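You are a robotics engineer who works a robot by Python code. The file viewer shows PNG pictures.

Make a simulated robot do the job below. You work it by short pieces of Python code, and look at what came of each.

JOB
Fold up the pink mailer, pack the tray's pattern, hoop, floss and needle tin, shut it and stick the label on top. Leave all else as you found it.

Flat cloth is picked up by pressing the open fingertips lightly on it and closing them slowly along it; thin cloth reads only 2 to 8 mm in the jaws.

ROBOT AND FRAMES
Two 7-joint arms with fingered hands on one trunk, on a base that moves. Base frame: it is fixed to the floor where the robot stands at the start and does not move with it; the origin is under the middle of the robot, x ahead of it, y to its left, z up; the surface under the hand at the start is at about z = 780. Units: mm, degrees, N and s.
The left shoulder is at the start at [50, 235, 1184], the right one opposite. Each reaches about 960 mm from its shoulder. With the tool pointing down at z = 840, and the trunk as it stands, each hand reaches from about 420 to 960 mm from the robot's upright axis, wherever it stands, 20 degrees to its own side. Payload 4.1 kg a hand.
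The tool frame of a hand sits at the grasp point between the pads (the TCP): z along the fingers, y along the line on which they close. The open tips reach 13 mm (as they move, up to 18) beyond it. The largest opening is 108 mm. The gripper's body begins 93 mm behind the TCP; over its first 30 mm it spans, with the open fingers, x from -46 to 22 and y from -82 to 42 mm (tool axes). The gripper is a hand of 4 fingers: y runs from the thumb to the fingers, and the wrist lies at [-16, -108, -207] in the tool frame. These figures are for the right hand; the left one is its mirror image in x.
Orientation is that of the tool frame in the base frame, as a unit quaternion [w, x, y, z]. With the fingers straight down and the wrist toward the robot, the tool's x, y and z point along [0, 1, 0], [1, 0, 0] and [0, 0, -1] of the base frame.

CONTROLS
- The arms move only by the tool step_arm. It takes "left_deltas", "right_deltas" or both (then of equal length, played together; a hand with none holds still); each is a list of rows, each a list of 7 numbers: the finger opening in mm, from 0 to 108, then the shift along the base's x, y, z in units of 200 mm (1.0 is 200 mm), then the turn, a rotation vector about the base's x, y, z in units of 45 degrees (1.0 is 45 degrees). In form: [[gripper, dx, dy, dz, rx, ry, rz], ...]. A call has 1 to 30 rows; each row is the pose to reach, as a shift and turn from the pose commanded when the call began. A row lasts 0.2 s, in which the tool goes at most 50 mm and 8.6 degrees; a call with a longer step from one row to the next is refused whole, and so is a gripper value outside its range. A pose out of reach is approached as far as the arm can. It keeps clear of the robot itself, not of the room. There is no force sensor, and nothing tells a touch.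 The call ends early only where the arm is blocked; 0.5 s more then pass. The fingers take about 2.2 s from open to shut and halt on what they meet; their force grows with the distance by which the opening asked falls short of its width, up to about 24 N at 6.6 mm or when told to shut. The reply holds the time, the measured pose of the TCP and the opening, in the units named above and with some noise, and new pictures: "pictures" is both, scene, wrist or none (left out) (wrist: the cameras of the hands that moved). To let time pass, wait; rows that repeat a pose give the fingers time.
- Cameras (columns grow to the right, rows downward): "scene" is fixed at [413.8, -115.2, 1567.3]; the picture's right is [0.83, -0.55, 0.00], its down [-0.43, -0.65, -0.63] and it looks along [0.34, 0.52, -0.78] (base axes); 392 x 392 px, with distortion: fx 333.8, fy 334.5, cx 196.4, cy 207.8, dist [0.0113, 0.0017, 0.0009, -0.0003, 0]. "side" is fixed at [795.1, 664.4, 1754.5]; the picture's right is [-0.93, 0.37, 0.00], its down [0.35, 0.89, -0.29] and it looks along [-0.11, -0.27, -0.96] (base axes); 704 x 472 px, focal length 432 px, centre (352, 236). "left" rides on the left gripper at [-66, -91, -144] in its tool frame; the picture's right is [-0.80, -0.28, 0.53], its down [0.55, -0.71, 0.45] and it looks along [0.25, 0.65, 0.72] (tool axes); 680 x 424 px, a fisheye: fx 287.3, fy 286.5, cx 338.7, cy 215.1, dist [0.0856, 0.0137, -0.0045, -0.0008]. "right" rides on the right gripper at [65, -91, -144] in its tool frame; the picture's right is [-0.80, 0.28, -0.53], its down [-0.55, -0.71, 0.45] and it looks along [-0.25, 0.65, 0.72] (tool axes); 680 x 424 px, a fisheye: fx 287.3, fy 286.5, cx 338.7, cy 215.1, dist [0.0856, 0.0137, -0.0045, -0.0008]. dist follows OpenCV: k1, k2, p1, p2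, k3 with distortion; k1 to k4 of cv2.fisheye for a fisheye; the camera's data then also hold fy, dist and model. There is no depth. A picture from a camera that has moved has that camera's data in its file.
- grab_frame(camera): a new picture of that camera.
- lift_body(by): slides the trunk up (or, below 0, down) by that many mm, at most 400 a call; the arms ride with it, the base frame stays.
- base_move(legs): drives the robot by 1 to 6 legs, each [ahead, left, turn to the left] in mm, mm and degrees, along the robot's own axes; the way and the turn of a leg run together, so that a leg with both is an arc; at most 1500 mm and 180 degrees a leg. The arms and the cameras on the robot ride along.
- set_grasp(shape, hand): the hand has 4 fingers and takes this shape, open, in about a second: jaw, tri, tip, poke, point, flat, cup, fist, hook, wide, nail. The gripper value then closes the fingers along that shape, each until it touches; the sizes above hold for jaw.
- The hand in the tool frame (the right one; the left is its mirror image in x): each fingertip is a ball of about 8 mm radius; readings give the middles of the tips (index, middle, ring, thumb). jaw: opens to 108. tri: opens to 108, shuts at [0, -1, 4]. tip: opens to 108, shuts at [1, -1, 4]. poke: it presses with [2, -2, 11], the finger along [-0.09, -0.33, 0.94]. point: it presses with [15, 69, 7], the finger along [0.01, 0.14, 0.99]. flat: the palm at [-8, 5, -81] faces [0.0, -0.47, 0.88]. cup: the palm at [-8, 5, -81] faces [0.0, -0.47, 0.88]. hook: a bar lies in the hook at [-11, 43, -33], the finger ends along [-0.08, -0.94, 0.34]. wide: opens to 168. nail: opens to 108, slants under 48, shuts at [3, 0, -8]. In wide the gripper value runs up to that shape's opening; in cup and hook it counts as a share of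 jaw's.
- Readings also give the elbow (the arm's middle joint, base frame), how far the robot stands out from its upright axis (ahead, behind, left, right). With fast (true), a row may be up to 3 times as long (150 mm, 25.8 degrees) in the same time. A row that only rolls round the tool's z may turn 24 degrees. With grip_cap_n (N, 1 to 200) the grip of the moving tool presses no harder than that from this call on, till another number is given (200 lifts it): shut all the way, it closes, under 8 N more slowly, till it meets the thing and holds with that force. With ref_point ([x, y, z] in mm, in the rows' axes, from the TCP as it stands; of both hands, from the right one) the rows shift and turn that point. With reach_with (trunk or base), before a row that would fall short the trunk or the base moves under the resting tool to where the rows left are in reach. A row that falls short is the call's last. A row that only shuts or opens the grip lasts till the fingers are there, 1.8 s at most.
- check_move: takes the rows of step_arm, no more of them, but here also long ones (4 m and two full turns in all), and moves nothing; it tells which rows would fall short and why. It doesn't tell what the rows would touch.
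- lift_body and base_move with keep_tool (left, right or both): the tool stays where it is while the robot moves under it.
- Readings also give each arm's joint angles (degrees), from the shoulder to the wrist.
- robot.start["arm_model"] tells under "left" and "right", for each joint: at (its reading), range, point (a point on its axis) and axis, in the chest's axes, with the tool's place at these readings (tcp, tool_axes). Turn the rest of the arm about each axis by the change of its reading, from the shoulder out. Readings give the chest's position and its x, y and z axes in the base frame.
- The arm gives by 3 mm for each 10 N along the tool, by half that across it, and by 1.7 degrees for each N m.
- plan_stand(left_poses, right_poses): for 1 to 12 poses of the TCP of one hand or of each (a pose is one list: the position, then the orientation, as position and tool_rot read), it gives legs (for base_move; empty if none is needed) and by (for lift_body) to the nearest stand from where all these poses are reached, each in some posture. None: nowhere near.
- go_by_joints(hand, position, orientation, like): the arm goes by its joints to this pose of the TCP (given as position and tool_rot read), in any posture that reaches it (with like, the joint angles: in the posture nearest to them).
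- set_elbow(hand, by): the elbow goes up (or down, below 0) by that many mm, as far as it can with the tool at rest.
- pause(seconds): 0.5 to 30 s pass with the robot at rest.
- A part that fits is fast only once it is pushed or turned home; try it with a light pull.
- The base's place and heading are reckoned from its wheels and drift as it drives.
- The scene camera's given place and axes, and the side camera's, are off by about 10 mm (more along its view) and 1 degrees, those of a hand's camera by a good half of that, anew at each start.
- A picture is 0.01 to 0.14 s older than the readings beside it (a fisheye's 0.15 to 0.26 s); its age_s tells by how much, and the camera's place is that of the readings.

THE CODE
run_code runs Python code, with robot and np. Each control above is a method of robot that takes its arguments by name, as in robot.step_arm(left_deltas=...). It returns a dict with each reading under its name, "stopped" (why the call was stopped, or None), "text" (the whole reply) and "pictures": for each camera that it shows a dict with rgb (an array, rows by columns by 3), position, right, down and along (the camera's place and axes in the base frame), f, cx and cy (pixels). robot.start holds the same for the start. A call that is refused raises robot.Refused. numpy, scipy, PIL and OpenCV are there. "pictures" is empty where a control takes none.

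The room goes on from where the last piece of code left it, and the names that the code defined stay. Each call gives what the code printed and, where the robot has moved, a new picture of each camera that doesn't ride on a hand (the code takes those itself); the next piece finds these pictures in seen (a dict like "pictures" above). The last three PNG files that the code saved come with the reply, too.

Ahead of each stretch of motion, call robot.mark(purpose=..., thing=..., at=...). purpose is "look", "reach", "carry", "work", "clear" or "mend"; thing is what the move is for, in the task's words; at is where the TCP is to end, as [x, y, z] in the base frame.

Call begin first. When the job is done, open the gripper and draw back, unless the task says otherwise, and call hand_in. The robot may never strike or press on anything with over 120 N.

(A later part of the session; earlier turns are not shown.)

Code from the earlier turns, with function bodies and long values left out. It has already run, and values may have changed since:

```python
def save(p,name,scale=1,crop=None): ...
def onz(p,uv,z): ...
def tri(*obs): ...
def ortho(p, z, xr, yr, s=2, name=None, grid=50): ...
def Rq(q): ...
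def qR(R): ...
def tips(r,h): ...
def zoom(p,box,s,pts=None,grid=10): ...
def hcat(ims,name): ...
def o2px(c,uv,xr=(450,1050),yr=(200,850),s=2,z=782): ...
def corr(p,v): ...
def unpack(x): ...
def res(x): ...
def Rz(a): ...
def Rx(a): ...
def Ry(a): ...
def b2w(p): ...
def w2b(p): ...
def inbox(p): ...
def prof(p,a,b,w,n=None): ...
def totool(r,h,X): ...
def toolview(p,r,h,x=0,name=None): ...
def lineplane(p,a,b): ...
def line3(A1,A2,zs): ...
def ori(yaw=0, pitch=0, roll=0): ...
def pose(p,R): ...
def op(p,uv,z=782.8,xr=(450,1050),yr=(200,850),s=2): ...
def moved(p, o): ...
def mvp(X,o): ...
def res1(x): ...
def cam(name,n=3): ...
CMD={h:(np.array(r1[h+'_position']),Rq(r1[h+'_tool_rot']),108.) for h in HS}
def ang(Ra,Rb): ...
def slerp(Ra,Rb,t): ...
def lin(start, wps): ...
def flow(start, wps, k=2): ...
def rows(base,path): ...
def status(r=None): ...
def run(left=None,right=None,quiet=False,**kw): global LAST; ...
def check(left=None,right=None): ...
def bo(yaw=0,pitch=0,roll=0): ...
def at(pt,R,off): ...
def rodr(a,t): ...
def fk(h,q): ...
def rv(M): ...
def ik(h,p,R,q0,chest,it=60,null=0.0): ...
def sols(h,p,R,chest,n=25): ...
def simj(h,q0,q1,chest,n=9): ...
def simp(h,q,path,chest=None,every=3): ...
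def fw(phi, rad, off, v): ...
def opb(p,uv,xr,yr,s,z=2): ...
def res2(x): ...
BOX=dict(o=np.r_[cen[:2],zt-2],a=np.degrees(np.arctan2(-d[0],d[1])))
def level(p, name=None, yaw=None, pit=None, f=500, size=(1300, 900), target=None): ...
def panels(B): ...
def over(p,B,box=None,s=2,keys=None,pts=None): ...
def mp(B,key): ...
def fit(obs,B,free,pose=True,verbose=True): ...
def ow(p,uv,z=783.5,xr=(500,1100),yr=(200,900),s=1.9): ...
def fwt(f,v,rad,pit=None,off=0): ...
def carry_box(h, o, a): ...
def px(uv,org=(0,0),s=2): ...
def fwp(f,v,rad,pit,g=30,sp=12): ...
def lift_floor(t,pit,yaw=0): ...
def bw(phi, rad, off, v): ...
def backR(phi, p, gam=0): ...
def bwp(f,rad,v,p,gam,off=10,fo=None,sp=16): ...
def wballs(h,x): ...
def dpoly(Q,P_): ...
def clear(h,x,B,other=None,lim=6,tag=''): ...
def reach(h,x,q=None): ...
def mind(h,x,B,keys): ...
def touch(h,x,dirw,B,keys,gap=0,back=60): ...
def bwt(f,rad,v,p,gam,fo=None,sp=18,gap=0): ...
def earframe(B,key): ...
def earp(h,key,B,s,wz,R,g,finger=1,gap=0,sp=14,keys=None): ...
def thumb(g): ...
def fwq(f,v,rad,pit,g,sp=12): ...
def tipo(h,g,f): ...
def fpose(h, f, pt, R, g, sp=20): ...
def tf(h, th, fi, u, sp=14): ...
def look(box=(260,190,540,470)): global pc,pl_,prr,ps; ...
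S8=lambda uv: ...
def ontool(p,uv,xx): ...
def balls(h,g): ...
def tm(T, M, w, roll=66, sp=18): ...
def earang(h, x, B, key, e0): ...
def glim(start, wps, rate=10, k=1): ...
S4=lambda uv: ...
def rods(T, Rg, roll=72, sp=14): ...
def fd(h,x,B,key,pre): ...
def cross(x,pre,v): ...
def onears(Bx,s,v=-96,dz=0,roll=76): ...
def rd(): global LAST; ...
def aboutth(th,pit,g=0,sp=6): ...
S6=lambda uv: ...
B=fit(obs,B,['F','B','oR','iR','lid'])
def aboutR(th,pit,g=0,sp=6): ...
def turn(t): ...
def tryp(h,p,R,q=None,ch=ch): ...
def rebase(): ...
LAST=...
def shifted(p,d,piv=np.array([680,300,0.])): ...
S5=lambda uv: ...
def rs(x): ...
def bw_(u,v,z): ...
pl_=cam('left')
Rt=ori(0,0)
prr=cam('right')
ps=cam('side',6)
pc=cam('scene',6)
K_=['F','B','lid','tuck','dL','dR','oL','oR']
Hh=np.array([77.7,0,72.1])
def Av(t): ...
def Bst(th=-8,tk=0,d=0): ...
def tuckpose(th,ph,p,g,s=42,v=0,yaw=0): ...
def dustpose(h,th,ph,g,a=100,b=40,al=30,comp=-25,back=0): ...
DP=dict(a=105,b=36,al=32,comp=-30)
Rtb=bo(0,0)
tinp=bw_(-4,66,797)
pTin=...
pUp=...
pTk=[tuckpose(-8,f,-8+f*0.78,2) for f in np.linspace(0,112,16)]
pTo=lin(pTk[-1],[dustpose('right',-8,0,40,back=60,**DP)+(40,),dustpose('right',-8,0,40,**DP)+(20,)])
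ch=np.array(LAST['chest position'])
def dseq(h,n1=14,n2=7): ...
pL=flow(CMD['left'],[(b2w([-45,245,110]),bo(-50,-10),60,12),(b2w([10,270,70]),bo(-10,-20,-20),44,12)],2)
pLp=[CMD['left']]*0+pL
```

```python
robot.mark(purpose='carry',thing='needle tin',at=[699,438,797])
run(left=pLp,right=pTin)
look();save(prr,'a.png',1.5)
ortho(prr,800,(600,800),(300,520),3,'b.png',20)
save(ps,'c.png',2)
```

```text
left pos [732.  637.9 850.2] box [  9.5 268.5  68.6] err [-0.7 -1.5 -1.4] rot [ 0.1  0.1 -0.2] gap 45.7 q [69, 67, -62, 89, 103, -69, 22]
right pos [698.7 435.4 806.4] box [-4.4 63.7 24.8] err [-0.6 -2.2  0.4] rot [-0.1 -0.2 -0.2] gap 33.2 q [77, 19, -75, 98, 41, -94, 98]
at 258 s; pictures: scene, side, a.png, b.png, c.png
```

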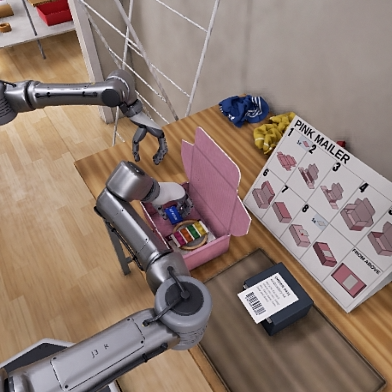

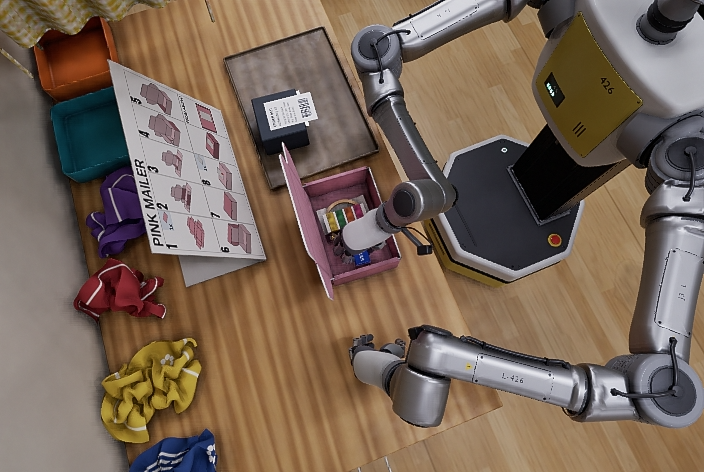

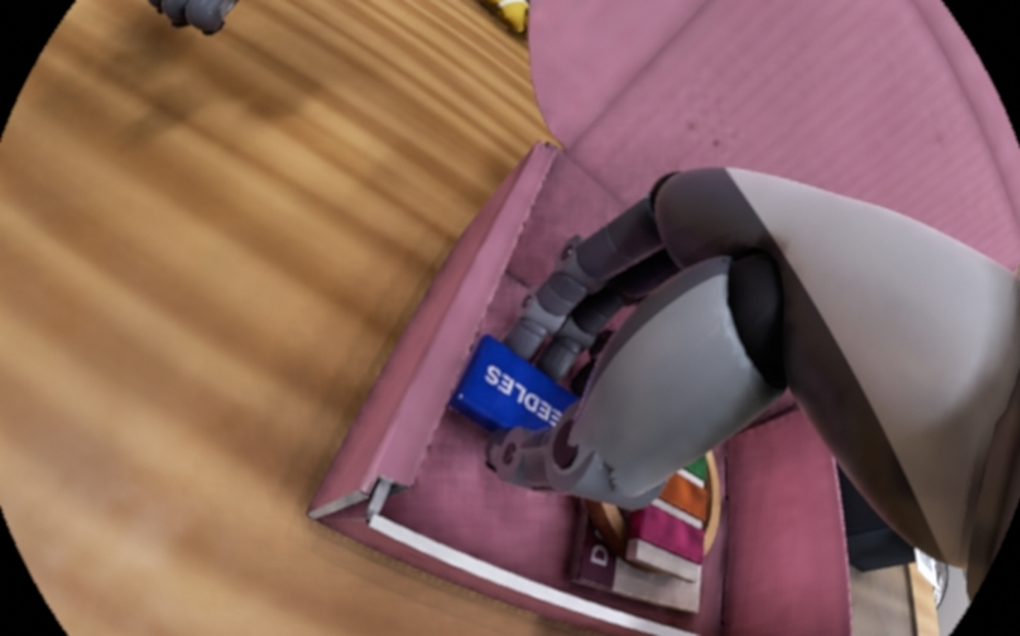

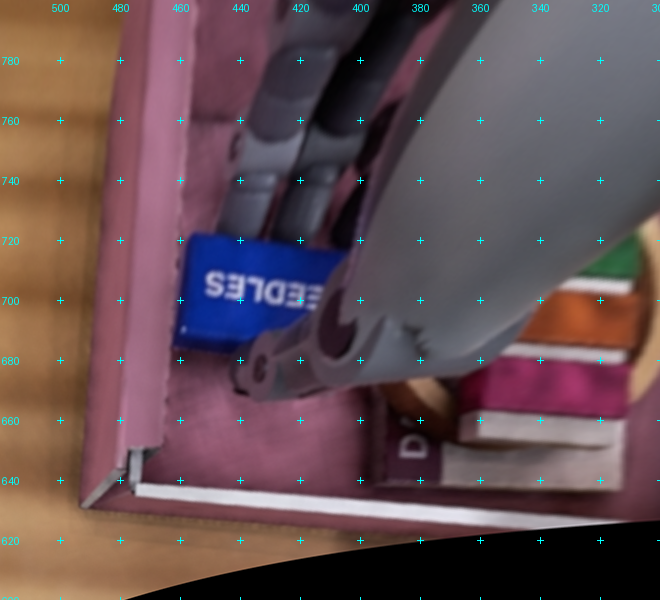

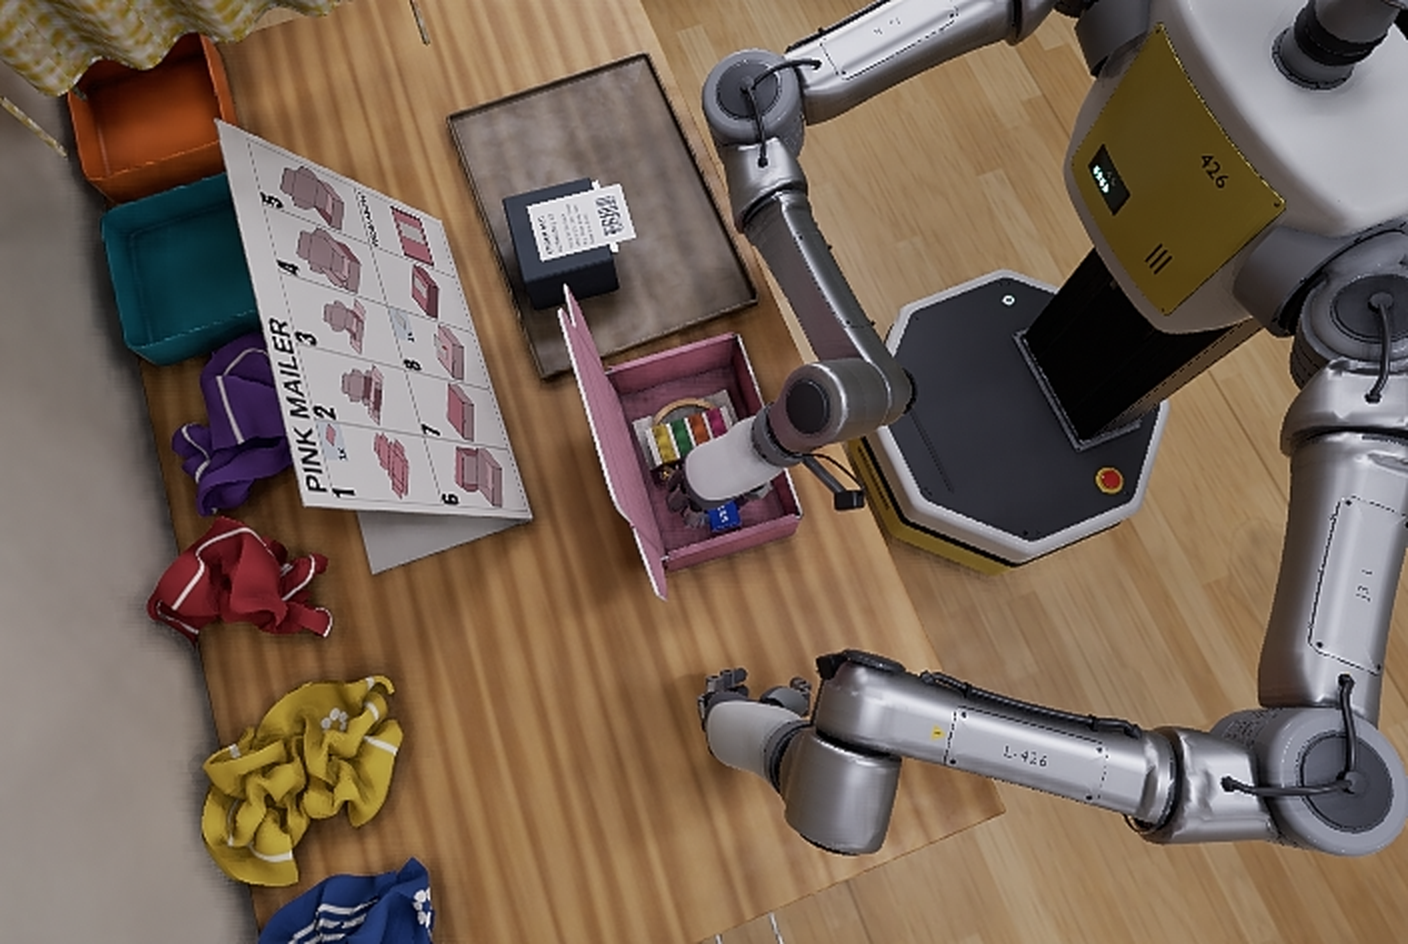

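```python
p=bw_(-4,66.5,797)
run(right=lin(CMD['right'],[(p+[0,0,3],Rtb,22,6),(p,Rtb,22,3)])+[(p,Rtb,50)])
robot.mark(purpose='clear',thing='needle tin',at=[699,438,997])
LAST=robot.lift_body(by=200)
print(LAST['stopped']);rebase();status()
look();save(prr,'a.png',1.5)
over(ps,B,(260,130,420,320),5,K_).save('b.png')
over(prr,B,None,2,K_).save('c.png')
```

```text
left pos [732.5 638.1 849.9] box [ 10.  268.7  68.3] err [-0.2 -1.3 -1.7] rot [ 0.1  0.1 -0.2] gap 45.7 q [69, 67, -62, 89, 103, -69, 21]
right pos [699.  435.6 796.5] box [-4.1 64.  14.9] err [-0.3 -2.5 -0.5] rot [-0.1 -0.2 -0.2] gap 49.5 q [76, 18, -76, 98, 40, -94, 98]
None
left pos [ 733.4  638.9 1049. ] box [ 10.8 269.6 267.4] err [0. 0. 0.] rot [0. 0. 0.] gap 45.7 q [70, 67, -62, 89, 103, -69, 22]
right pos [698.  437.6 995.4] box [ -5.3  65.9 213.8] err [0. 0. 0.] rot [0. 0. 0.] gap 49.7 q [77, 19, -76, 98, 41, -93, 98]
at 263 s; pictures: scene, side, a.png, b.png, c.png
```

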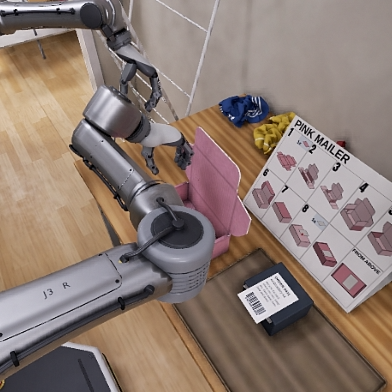

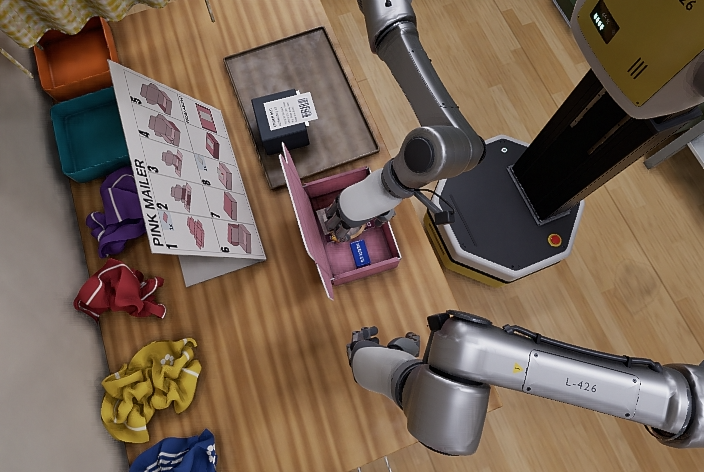

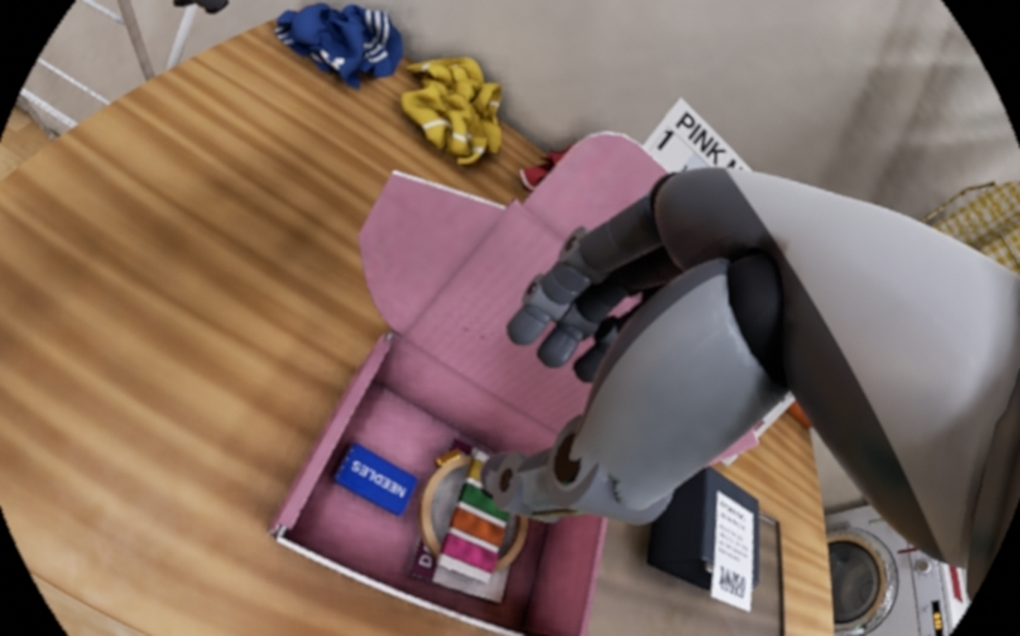

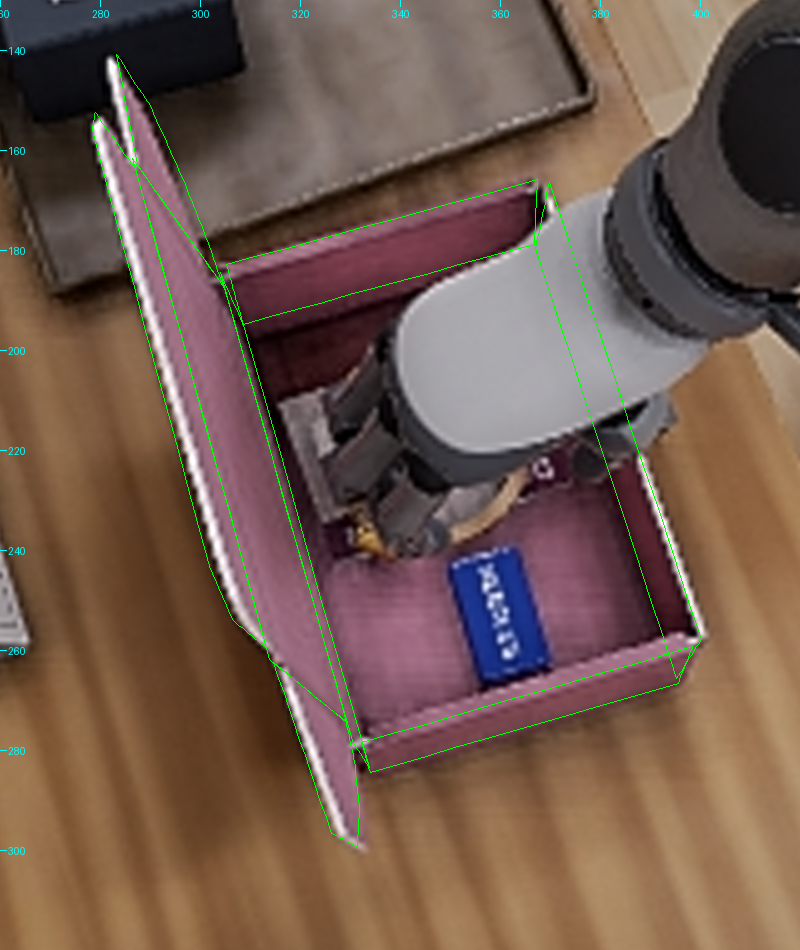

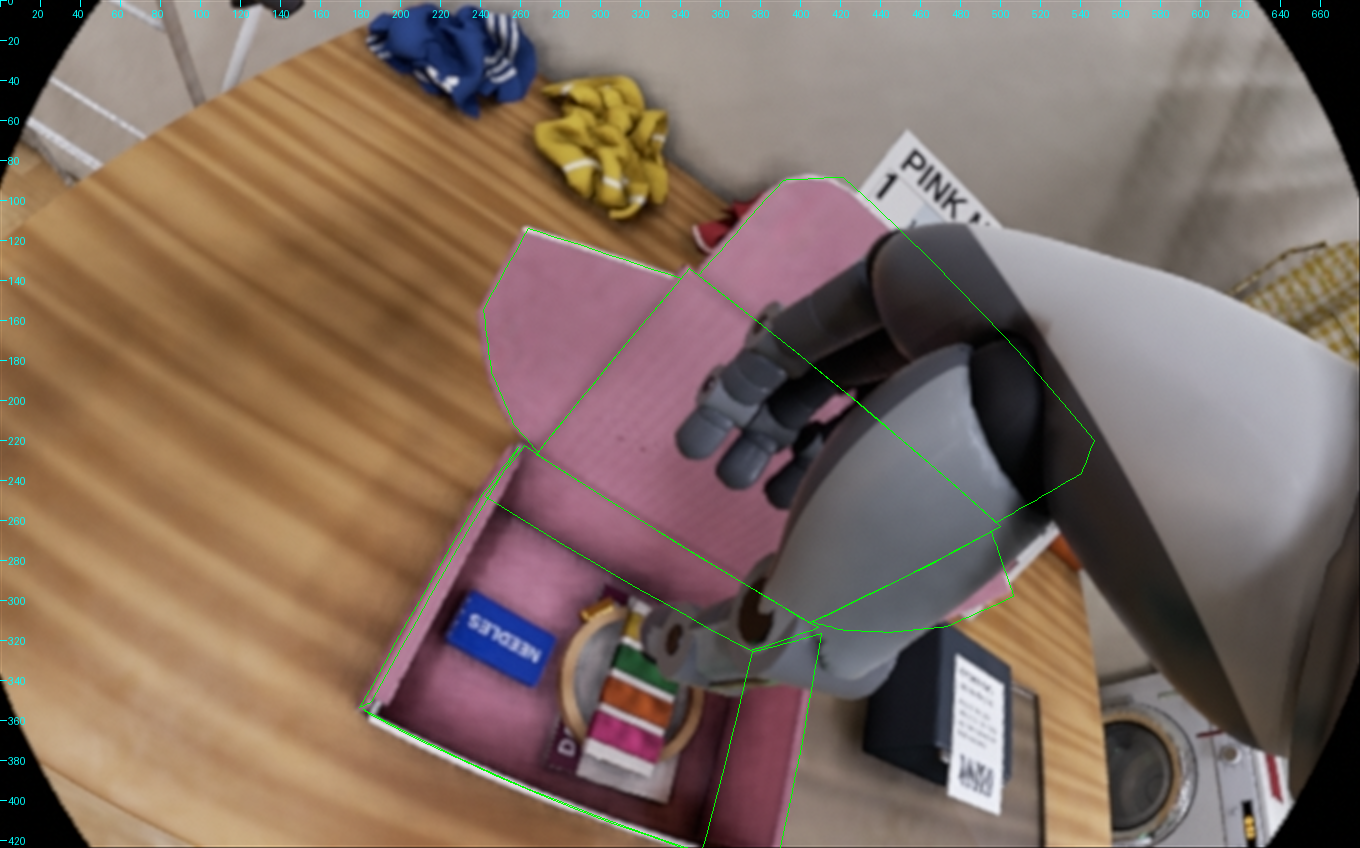

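```python
p0=tuckpose(-8,0,-8,40,v=3)
pR=flow(CMD['right'],[(b2w([25,45,290]),bo(0,-4),48,35),(b2w([85,8,312]),bo(0,-8),44,32),(p0[0]+[4,0,26],p0[1],40,20),p0+(13,)],1)
xl=dustpose('left',-8,0,40,back=62,**DP)
pL=flow(CMD['left'],[(b2w([70,215,258]),slerp(CMD['left'][1],xl[1],.7),42,14),xl+(14,)],2)
for i,x in enumerate(pR): clear('right',x,B,pL[min(i,len(pL)-1)],10,str(np.round(w2b(x[0]))))
for x in pL[::2]: clear('left',x,B,None,10,'L')
def pf_(f): return np.interp(f,[0,15,55,100],[-8,15,48,74])
fs=[0,6,13,21,29,37,46,55,64,73,82,91,100]
pTk=[tuckpose(-8+3*f/100,f,pf_(f),0,v=3) for f in fs]
for f,x in zip(fs,pTk): clear('right',x,Bst(-8+3*f/100,f,0),xl,10,'tk%d'%f)
check(left=pL,right=pR+pTk)
```

```text
[  5.  59. 239.] 
[ 15.  52. 265.] 
[ 27.  44. 285.] 
[ 45.  33. 297.] 
[ 65.  20. 305.] 
[ 83.  11. 306.] tuck:mtip 10
[ 96.   6. 297.] tuck:itip 10
[104.   4. 284.] 
[106.   3. 274.] 
[105.   3. 265.] 
[104.   3. 256.] 
L 
L 
L 
L 
L 
L 
tk0 tuck:mtip -1
tk6 tuck:rtip -1
tk13 tuck:rtip -1
tk21 tuck:rtip -1
tk29 tuck:rtip -1
tk37 tuck:rtip -1
tk46 tuck:rtip -1
tk55 tuck:mtip -1
tk64 tuck:mtip -2
tk73 tuck:mtip -2
tk82 tuck:mtip -2
tk91 tuck:mtip -3
tk100 tuck:mtip -3
24 rows: every row is in reach
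left fingertips at the last pose, as now bent (base frame): [[832.0, 515.0, 996.0], [832.0, 531.0, 987.0], [834.0, 546.0, 980.0], [787.0, 545.0, 1024.0]]
right fingertips at the last pose, as now bent (base frame): [[760.0, 377.0, 1025.0], [758.0, 359.0, 1024.0], [753.0, 341.0, 1026.0], [740.0, 367.0, 962.0]]
at 263 s; pictures: scene, side
```

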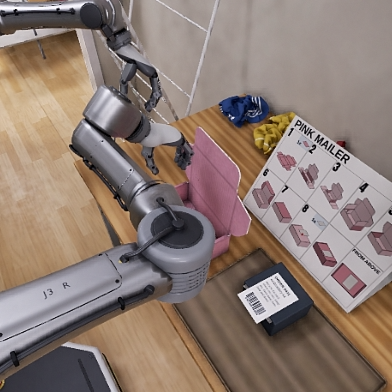

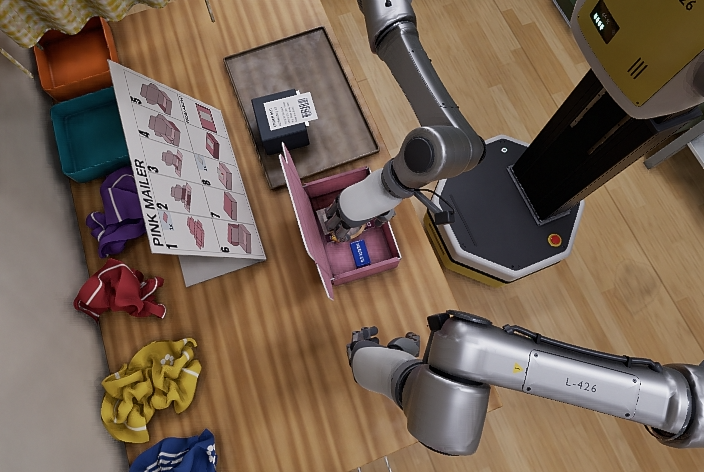

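```python
def tuckpose(th,ph,p,g,s=40,v=3,yaw=0):
    R=bo(yaw,p);return (b2w(Hh+144*Av(th)+s*Av(th+ph)+[0,v,0])-3.5*R[:,2],R,g)
_dp=dustpose
def dustpose(h,th,ph,g,a=103,b=35,al=32,comp=-30,back=0,lead=0):
    sg=1 if h=='left' else -1
    M=Ry(-th)@Rz(sg*ph)
    R=Rz(BOX['a'])@M@Rz(sg*lead)@Rx(-sg*al)@ori(0,comp)
    p=Hh+np.array([0,sg*104.5,0])+M@np.array([0,sg*b,a])-back*(M@Rx(-sg*al)@np.array([0,0,-1.]))
    return (b2w(p)-3.5*R[:,2],R,g)
p0=tuckpose(-8,0,-8,30)
pR=flow(CMD['right'],[(b2w([25,45,292]),bo(0,-4),48,35),(b2w([85,8,315]),bo(0,-8),44,32),(p0[0]+[4,0,26],p0[1],38,20),p0+(13,)],1)
xl=dustpose('left',-8,0,40,back=62)
pL=flow(CMD['left'],[(b2w([70,215,258]),slerp(CMD['left'][1],xl[1],.7),42,14),xl+(14,)],2)
robot.mark(purpose='reach',thing='tuck flap of the mailer',at=p0[0].round().tolist())
run(left=pL,right=pR)
look();over(prr,B,None,1.5,K_).save('a.png');over(pl_,B,None,1.5,K_).save('b.png')
```

```text
left pos [ 818.4  534.5 1012.8] box [105.3 173.8 231.2] err [ 3.9 -0.5  2.7] rot [-0.1 -0.2 -0. ] gap 40.9 q [80, 32, -59, 30, 109, -87, 10]
right pos [ 801.   365.1 1041. ] box [104.2   3.5 259.4] err [0.4 0.5 1.6] rot [0.  0.  0.3] gap 30.8 q [81, 24, -69, 80, 55, -85, 77]
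at 266 s; pictures: scene, side, a.png, b.png
```

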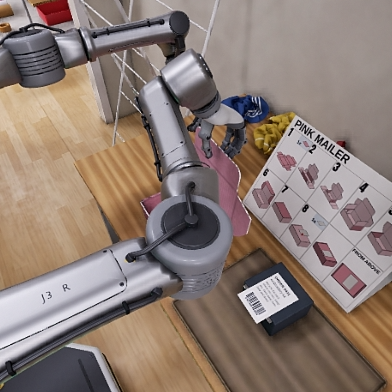

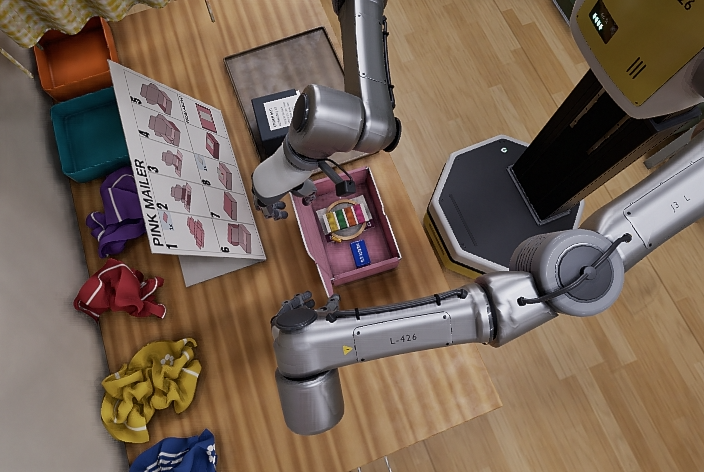

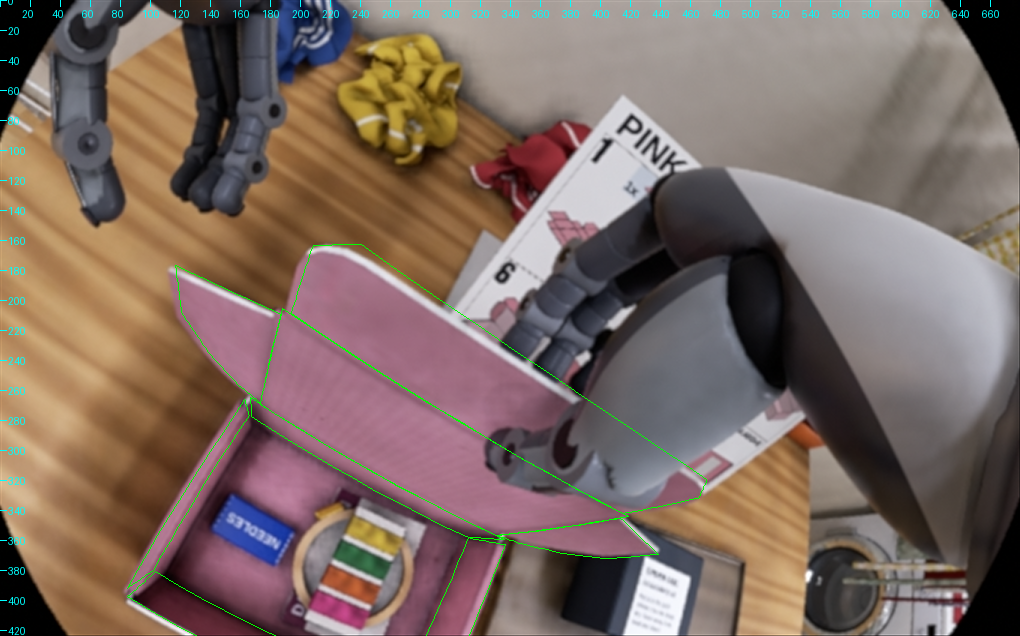

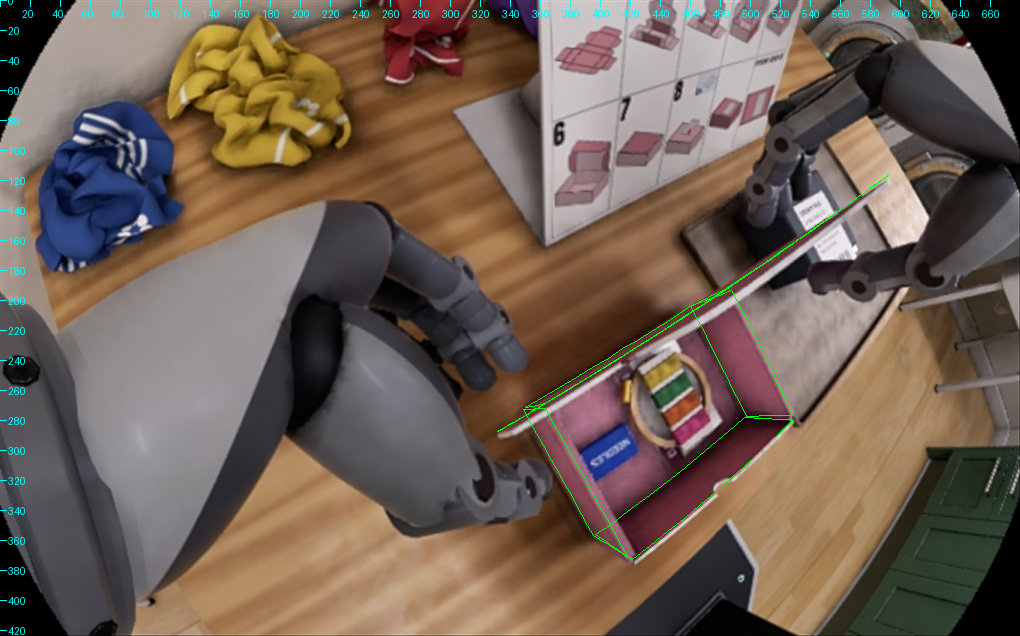

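```python
pTk=[tuckpose(-8+3*f/100,f,pf_(f),0) for f in fs]
robot.mark(purpose='work',thing='tuck flap of the mailer',at=pTk[-1][0].round().tolist())
pTk2=[tuckpose(-8+3*f/100,f,pf_(f),0) for f in (0,4,9,14.5,22,30,38,46,55)]
run(right=pTk2,grip_cap_n=200)
look();b=Bst(-6.3,55,0)
over(prr,b,None,1.5,K_).save('a.png');over(pl_,b,None,1.5,K_).save('b.png');over(ps,b,(260,130,420,320),4,K_).save('c.png')
```

```text
left pos [ 816.1  534.  1012.3] box [103.1 173.1 230.7] err [ 1.6 -1.   2.2] rot [-0.  -0.1  0.2] gap 40.9 q [80, 31, -59, 29, 109, -87, 10]
right pos [ 757.3  369.6 1032.7] box [ 60.2   3.8 251.1] err [-0.7  0.9  7.1] rot [-0.2 -0.1  0.3] gap 0.0 q [71, 25, -93, 100, -13, -96, 110]
at 269 s; pictures: scene, side, a.png, b.png, c.png
```

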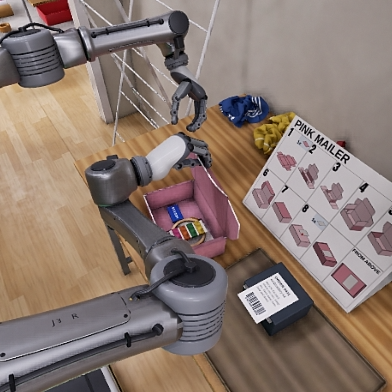

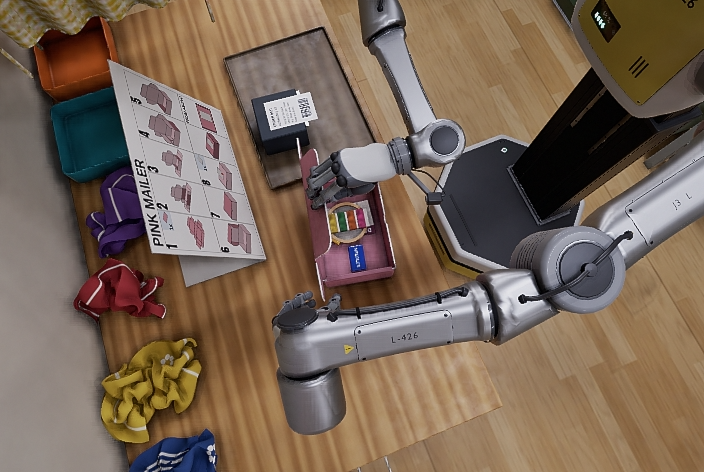

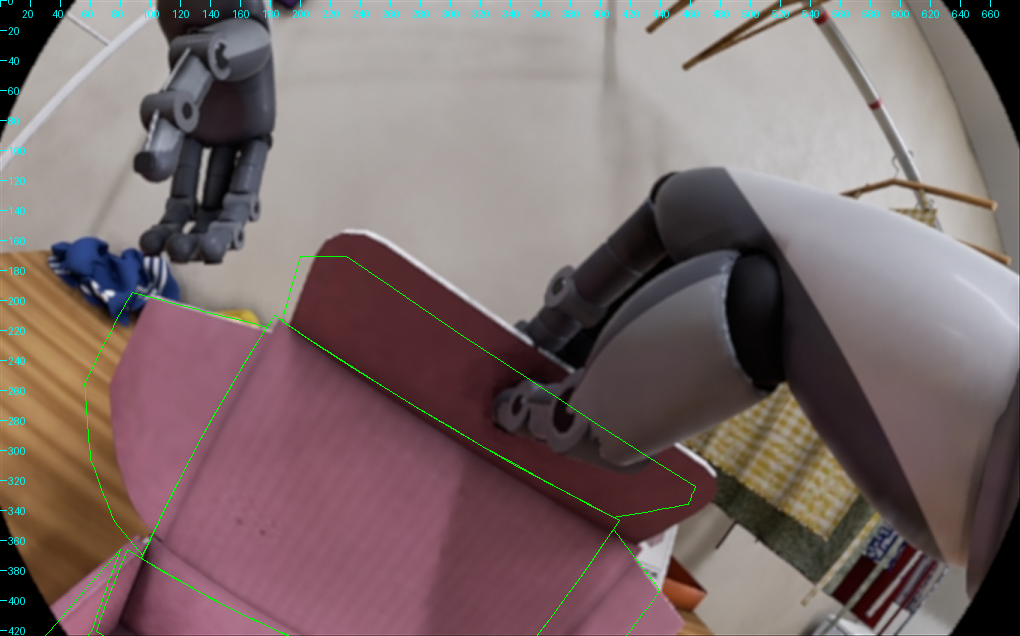

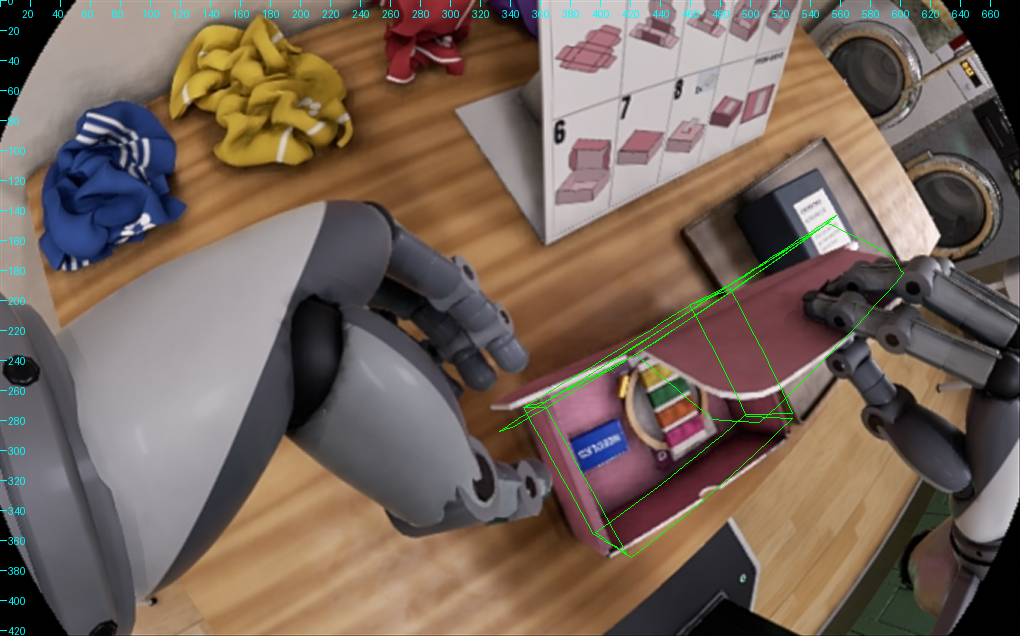

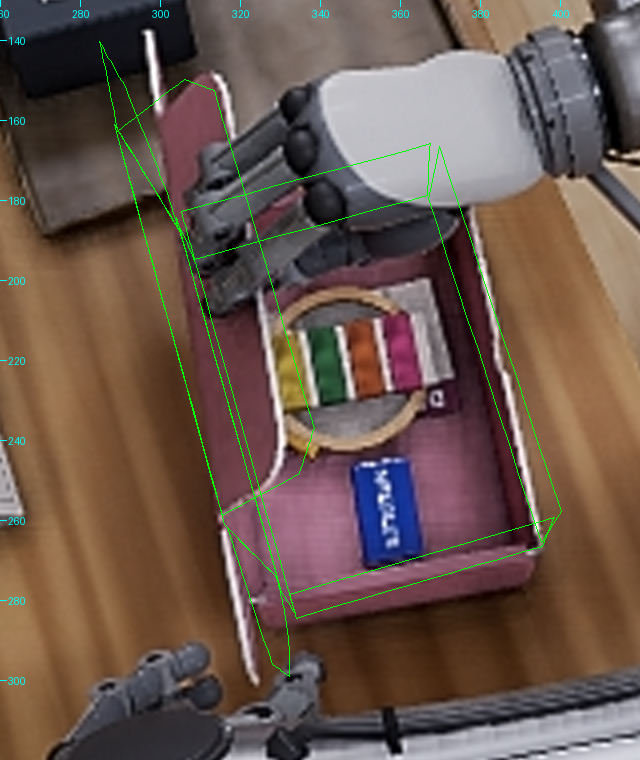

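```python
zoom(ps,(270,125,420,315),6,None,grid=10).save('a.png')
zoom(pl_,(310,140,640,400),4,None,grid=20).save('b.png')
zoom(pc,(125,115,265,285),6,None,grid=10).save('c.png')
print(LAST['right_fingertips'],tips(LAST,'right'),w2b(tips(LAST,'right')))
```

```text
[[8.9, 5.6, 4.8], [-9.9, 5.3, 5.1], [-26.8, 4.6, 1.2], [1.0, -7.4, 1.7]] [[ 765.4  377.8 1033.6]
 [ 763.7  359.1 1033.3]
 [ 758.8  342.6 1035.4]
 [ 753.7  370.9 1026.1]] [[ 67.5  12.8 252. ]
 [ 67.6  -6.  251.7]
 [ 64.3 -23.  253.8]
 [ 56.6   4.8 244.5]]
at 269 s; pictures: a.png, b.png, c.png
```

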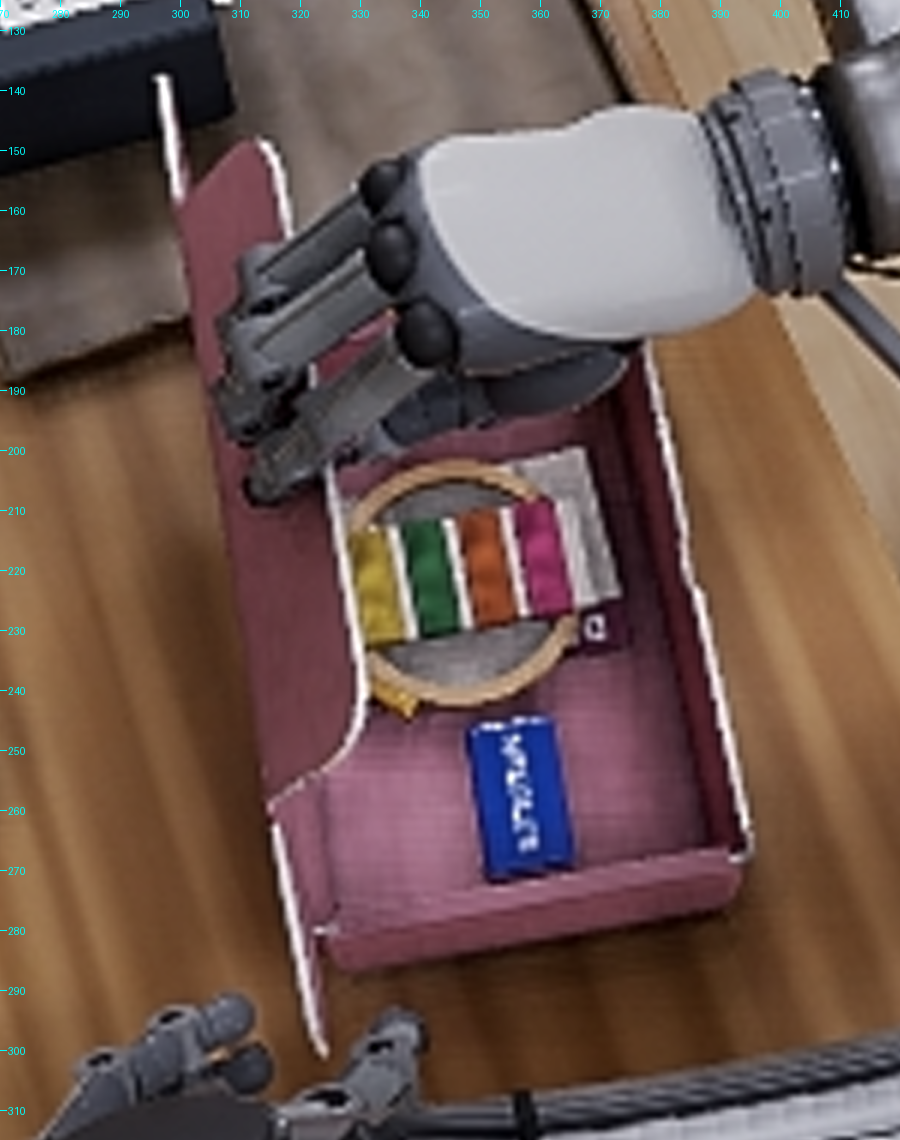

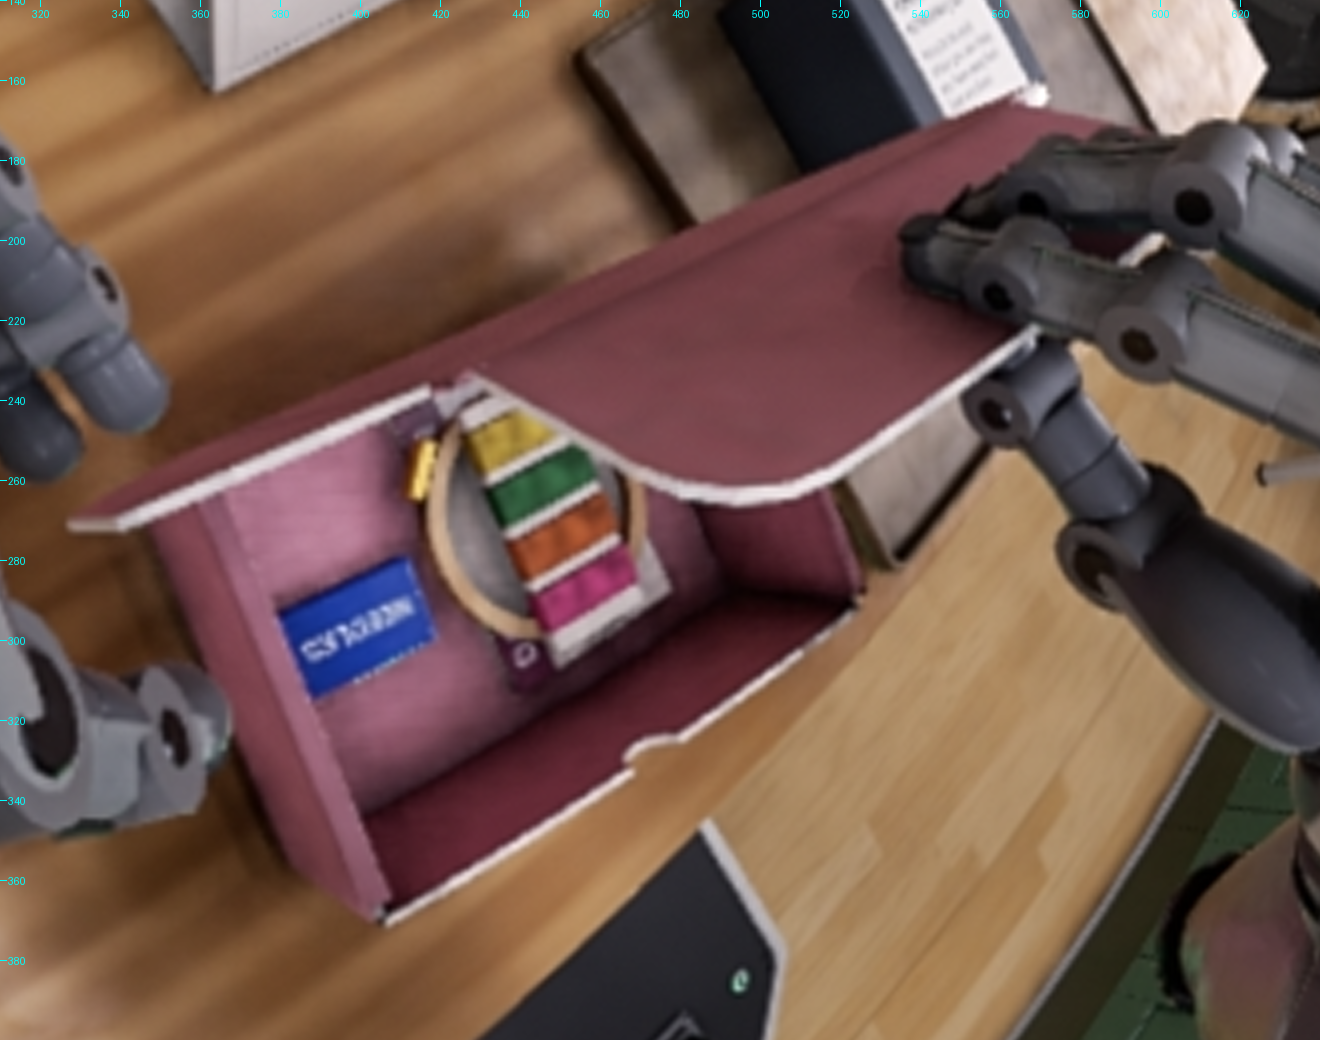

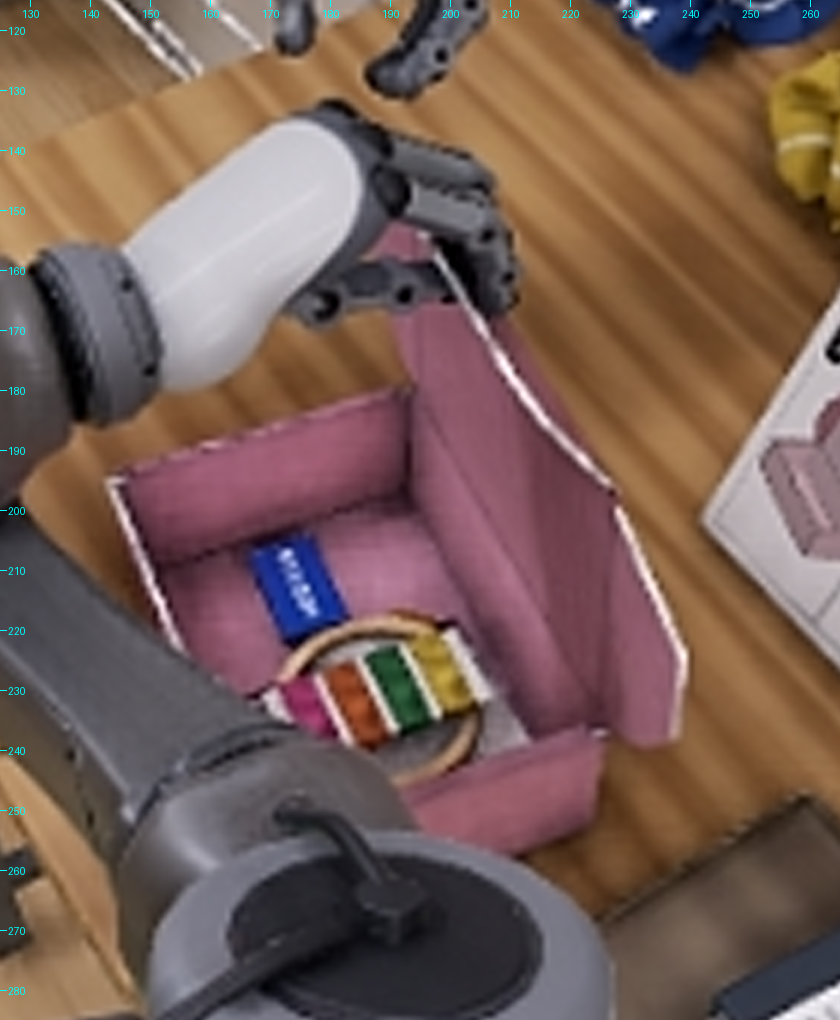

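```python
obs=[(ps,k,px(uv,(270,125),6)) for k,uv in ((('F',2),(750,850)),(('lid',2),(272,805)),(('dL',4),(323,1055)),(('dR',4),(160,76)),(('dR',5),(180,200)),(('B',2),(320,932)))]
obs+=[(pl_,k,px(uv,(310,140),4)) for k,uv in ((('F',2),(385,922)),(('F',1),(856,604)),(('dL',4),(122,525)),(('dL',3),(70,525)),(('dL',5),(428,390)),(('tuck',5),(470,375)))]
obs+=[(pc,k,px(uv,(125,115),6)) for k,uv in ((('F',2),(110,482)),(('dR',4),(683,655)),(('dR',3),(675,738)),(('dR',5),(618,510)),(('B',1),(597,733)))]
BOX0=dict(BOX)
b=fit(obs,Bst(-6,45,0),['lid','tilt','B'])
b['tuck']=45
over(prr,b,None,1.5,K_).save('a.png');over(pl_,b,(310,140,640,400),3,K_).save('b.png');over(ps,b,(260,130,420,320),4,K_).save('c.png')
print(w2b(tips(LAST,'right')),panels(b)['tuck'])
```

```text
{'o': array([700.9, 378.9, 781.6]), 'a': np.float64(-11.658205600437306)} {'F': 86.0, 'B': 86.6, 'eFL': 90.0, 'eFR': 90.0, 'eBL': 90.0, 'lid': 2.3, 'oL': 90.0, 'iL': 180.0, 'eBR': 90.0, 'oR': 90.0, 'iR': 180.0, 'tuck': 45.0, 'dL': 0.0, 'dR': 0.0, 'tilt': 0.0} 
res [ 1.2  0.  -0.1  2.4 -3.1 -7.8  0.4 -1.1 -1.   1.8 -0.1 -1.8 -0.1 -1.5  0.1 -2.5 -2.3  0.3 -0.8  1.6 -0.   0.1 -1.7  0.4 -2.4 -0.   0.   4.3 -1.6  1.8 -1.3
 -0.3  1.6 -0.4]
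[[ 63.4  11.9 252. ]
 [ 65.5  -6.7 251.7]
 [ 64.  -23.9 253.8]
 [ 53.3   2.8 244.5]] [[  80.7 -100.   216.1]
 [  45.3 -100.   252.8]
 [  34.9  -85.   263.5]
 [  34.9   85.   263.5]
 [  45.3  100.   252.8]
 [  80.7  100.   216.1]]
at 269 s; pictures: a.png, b.png, c.png
```

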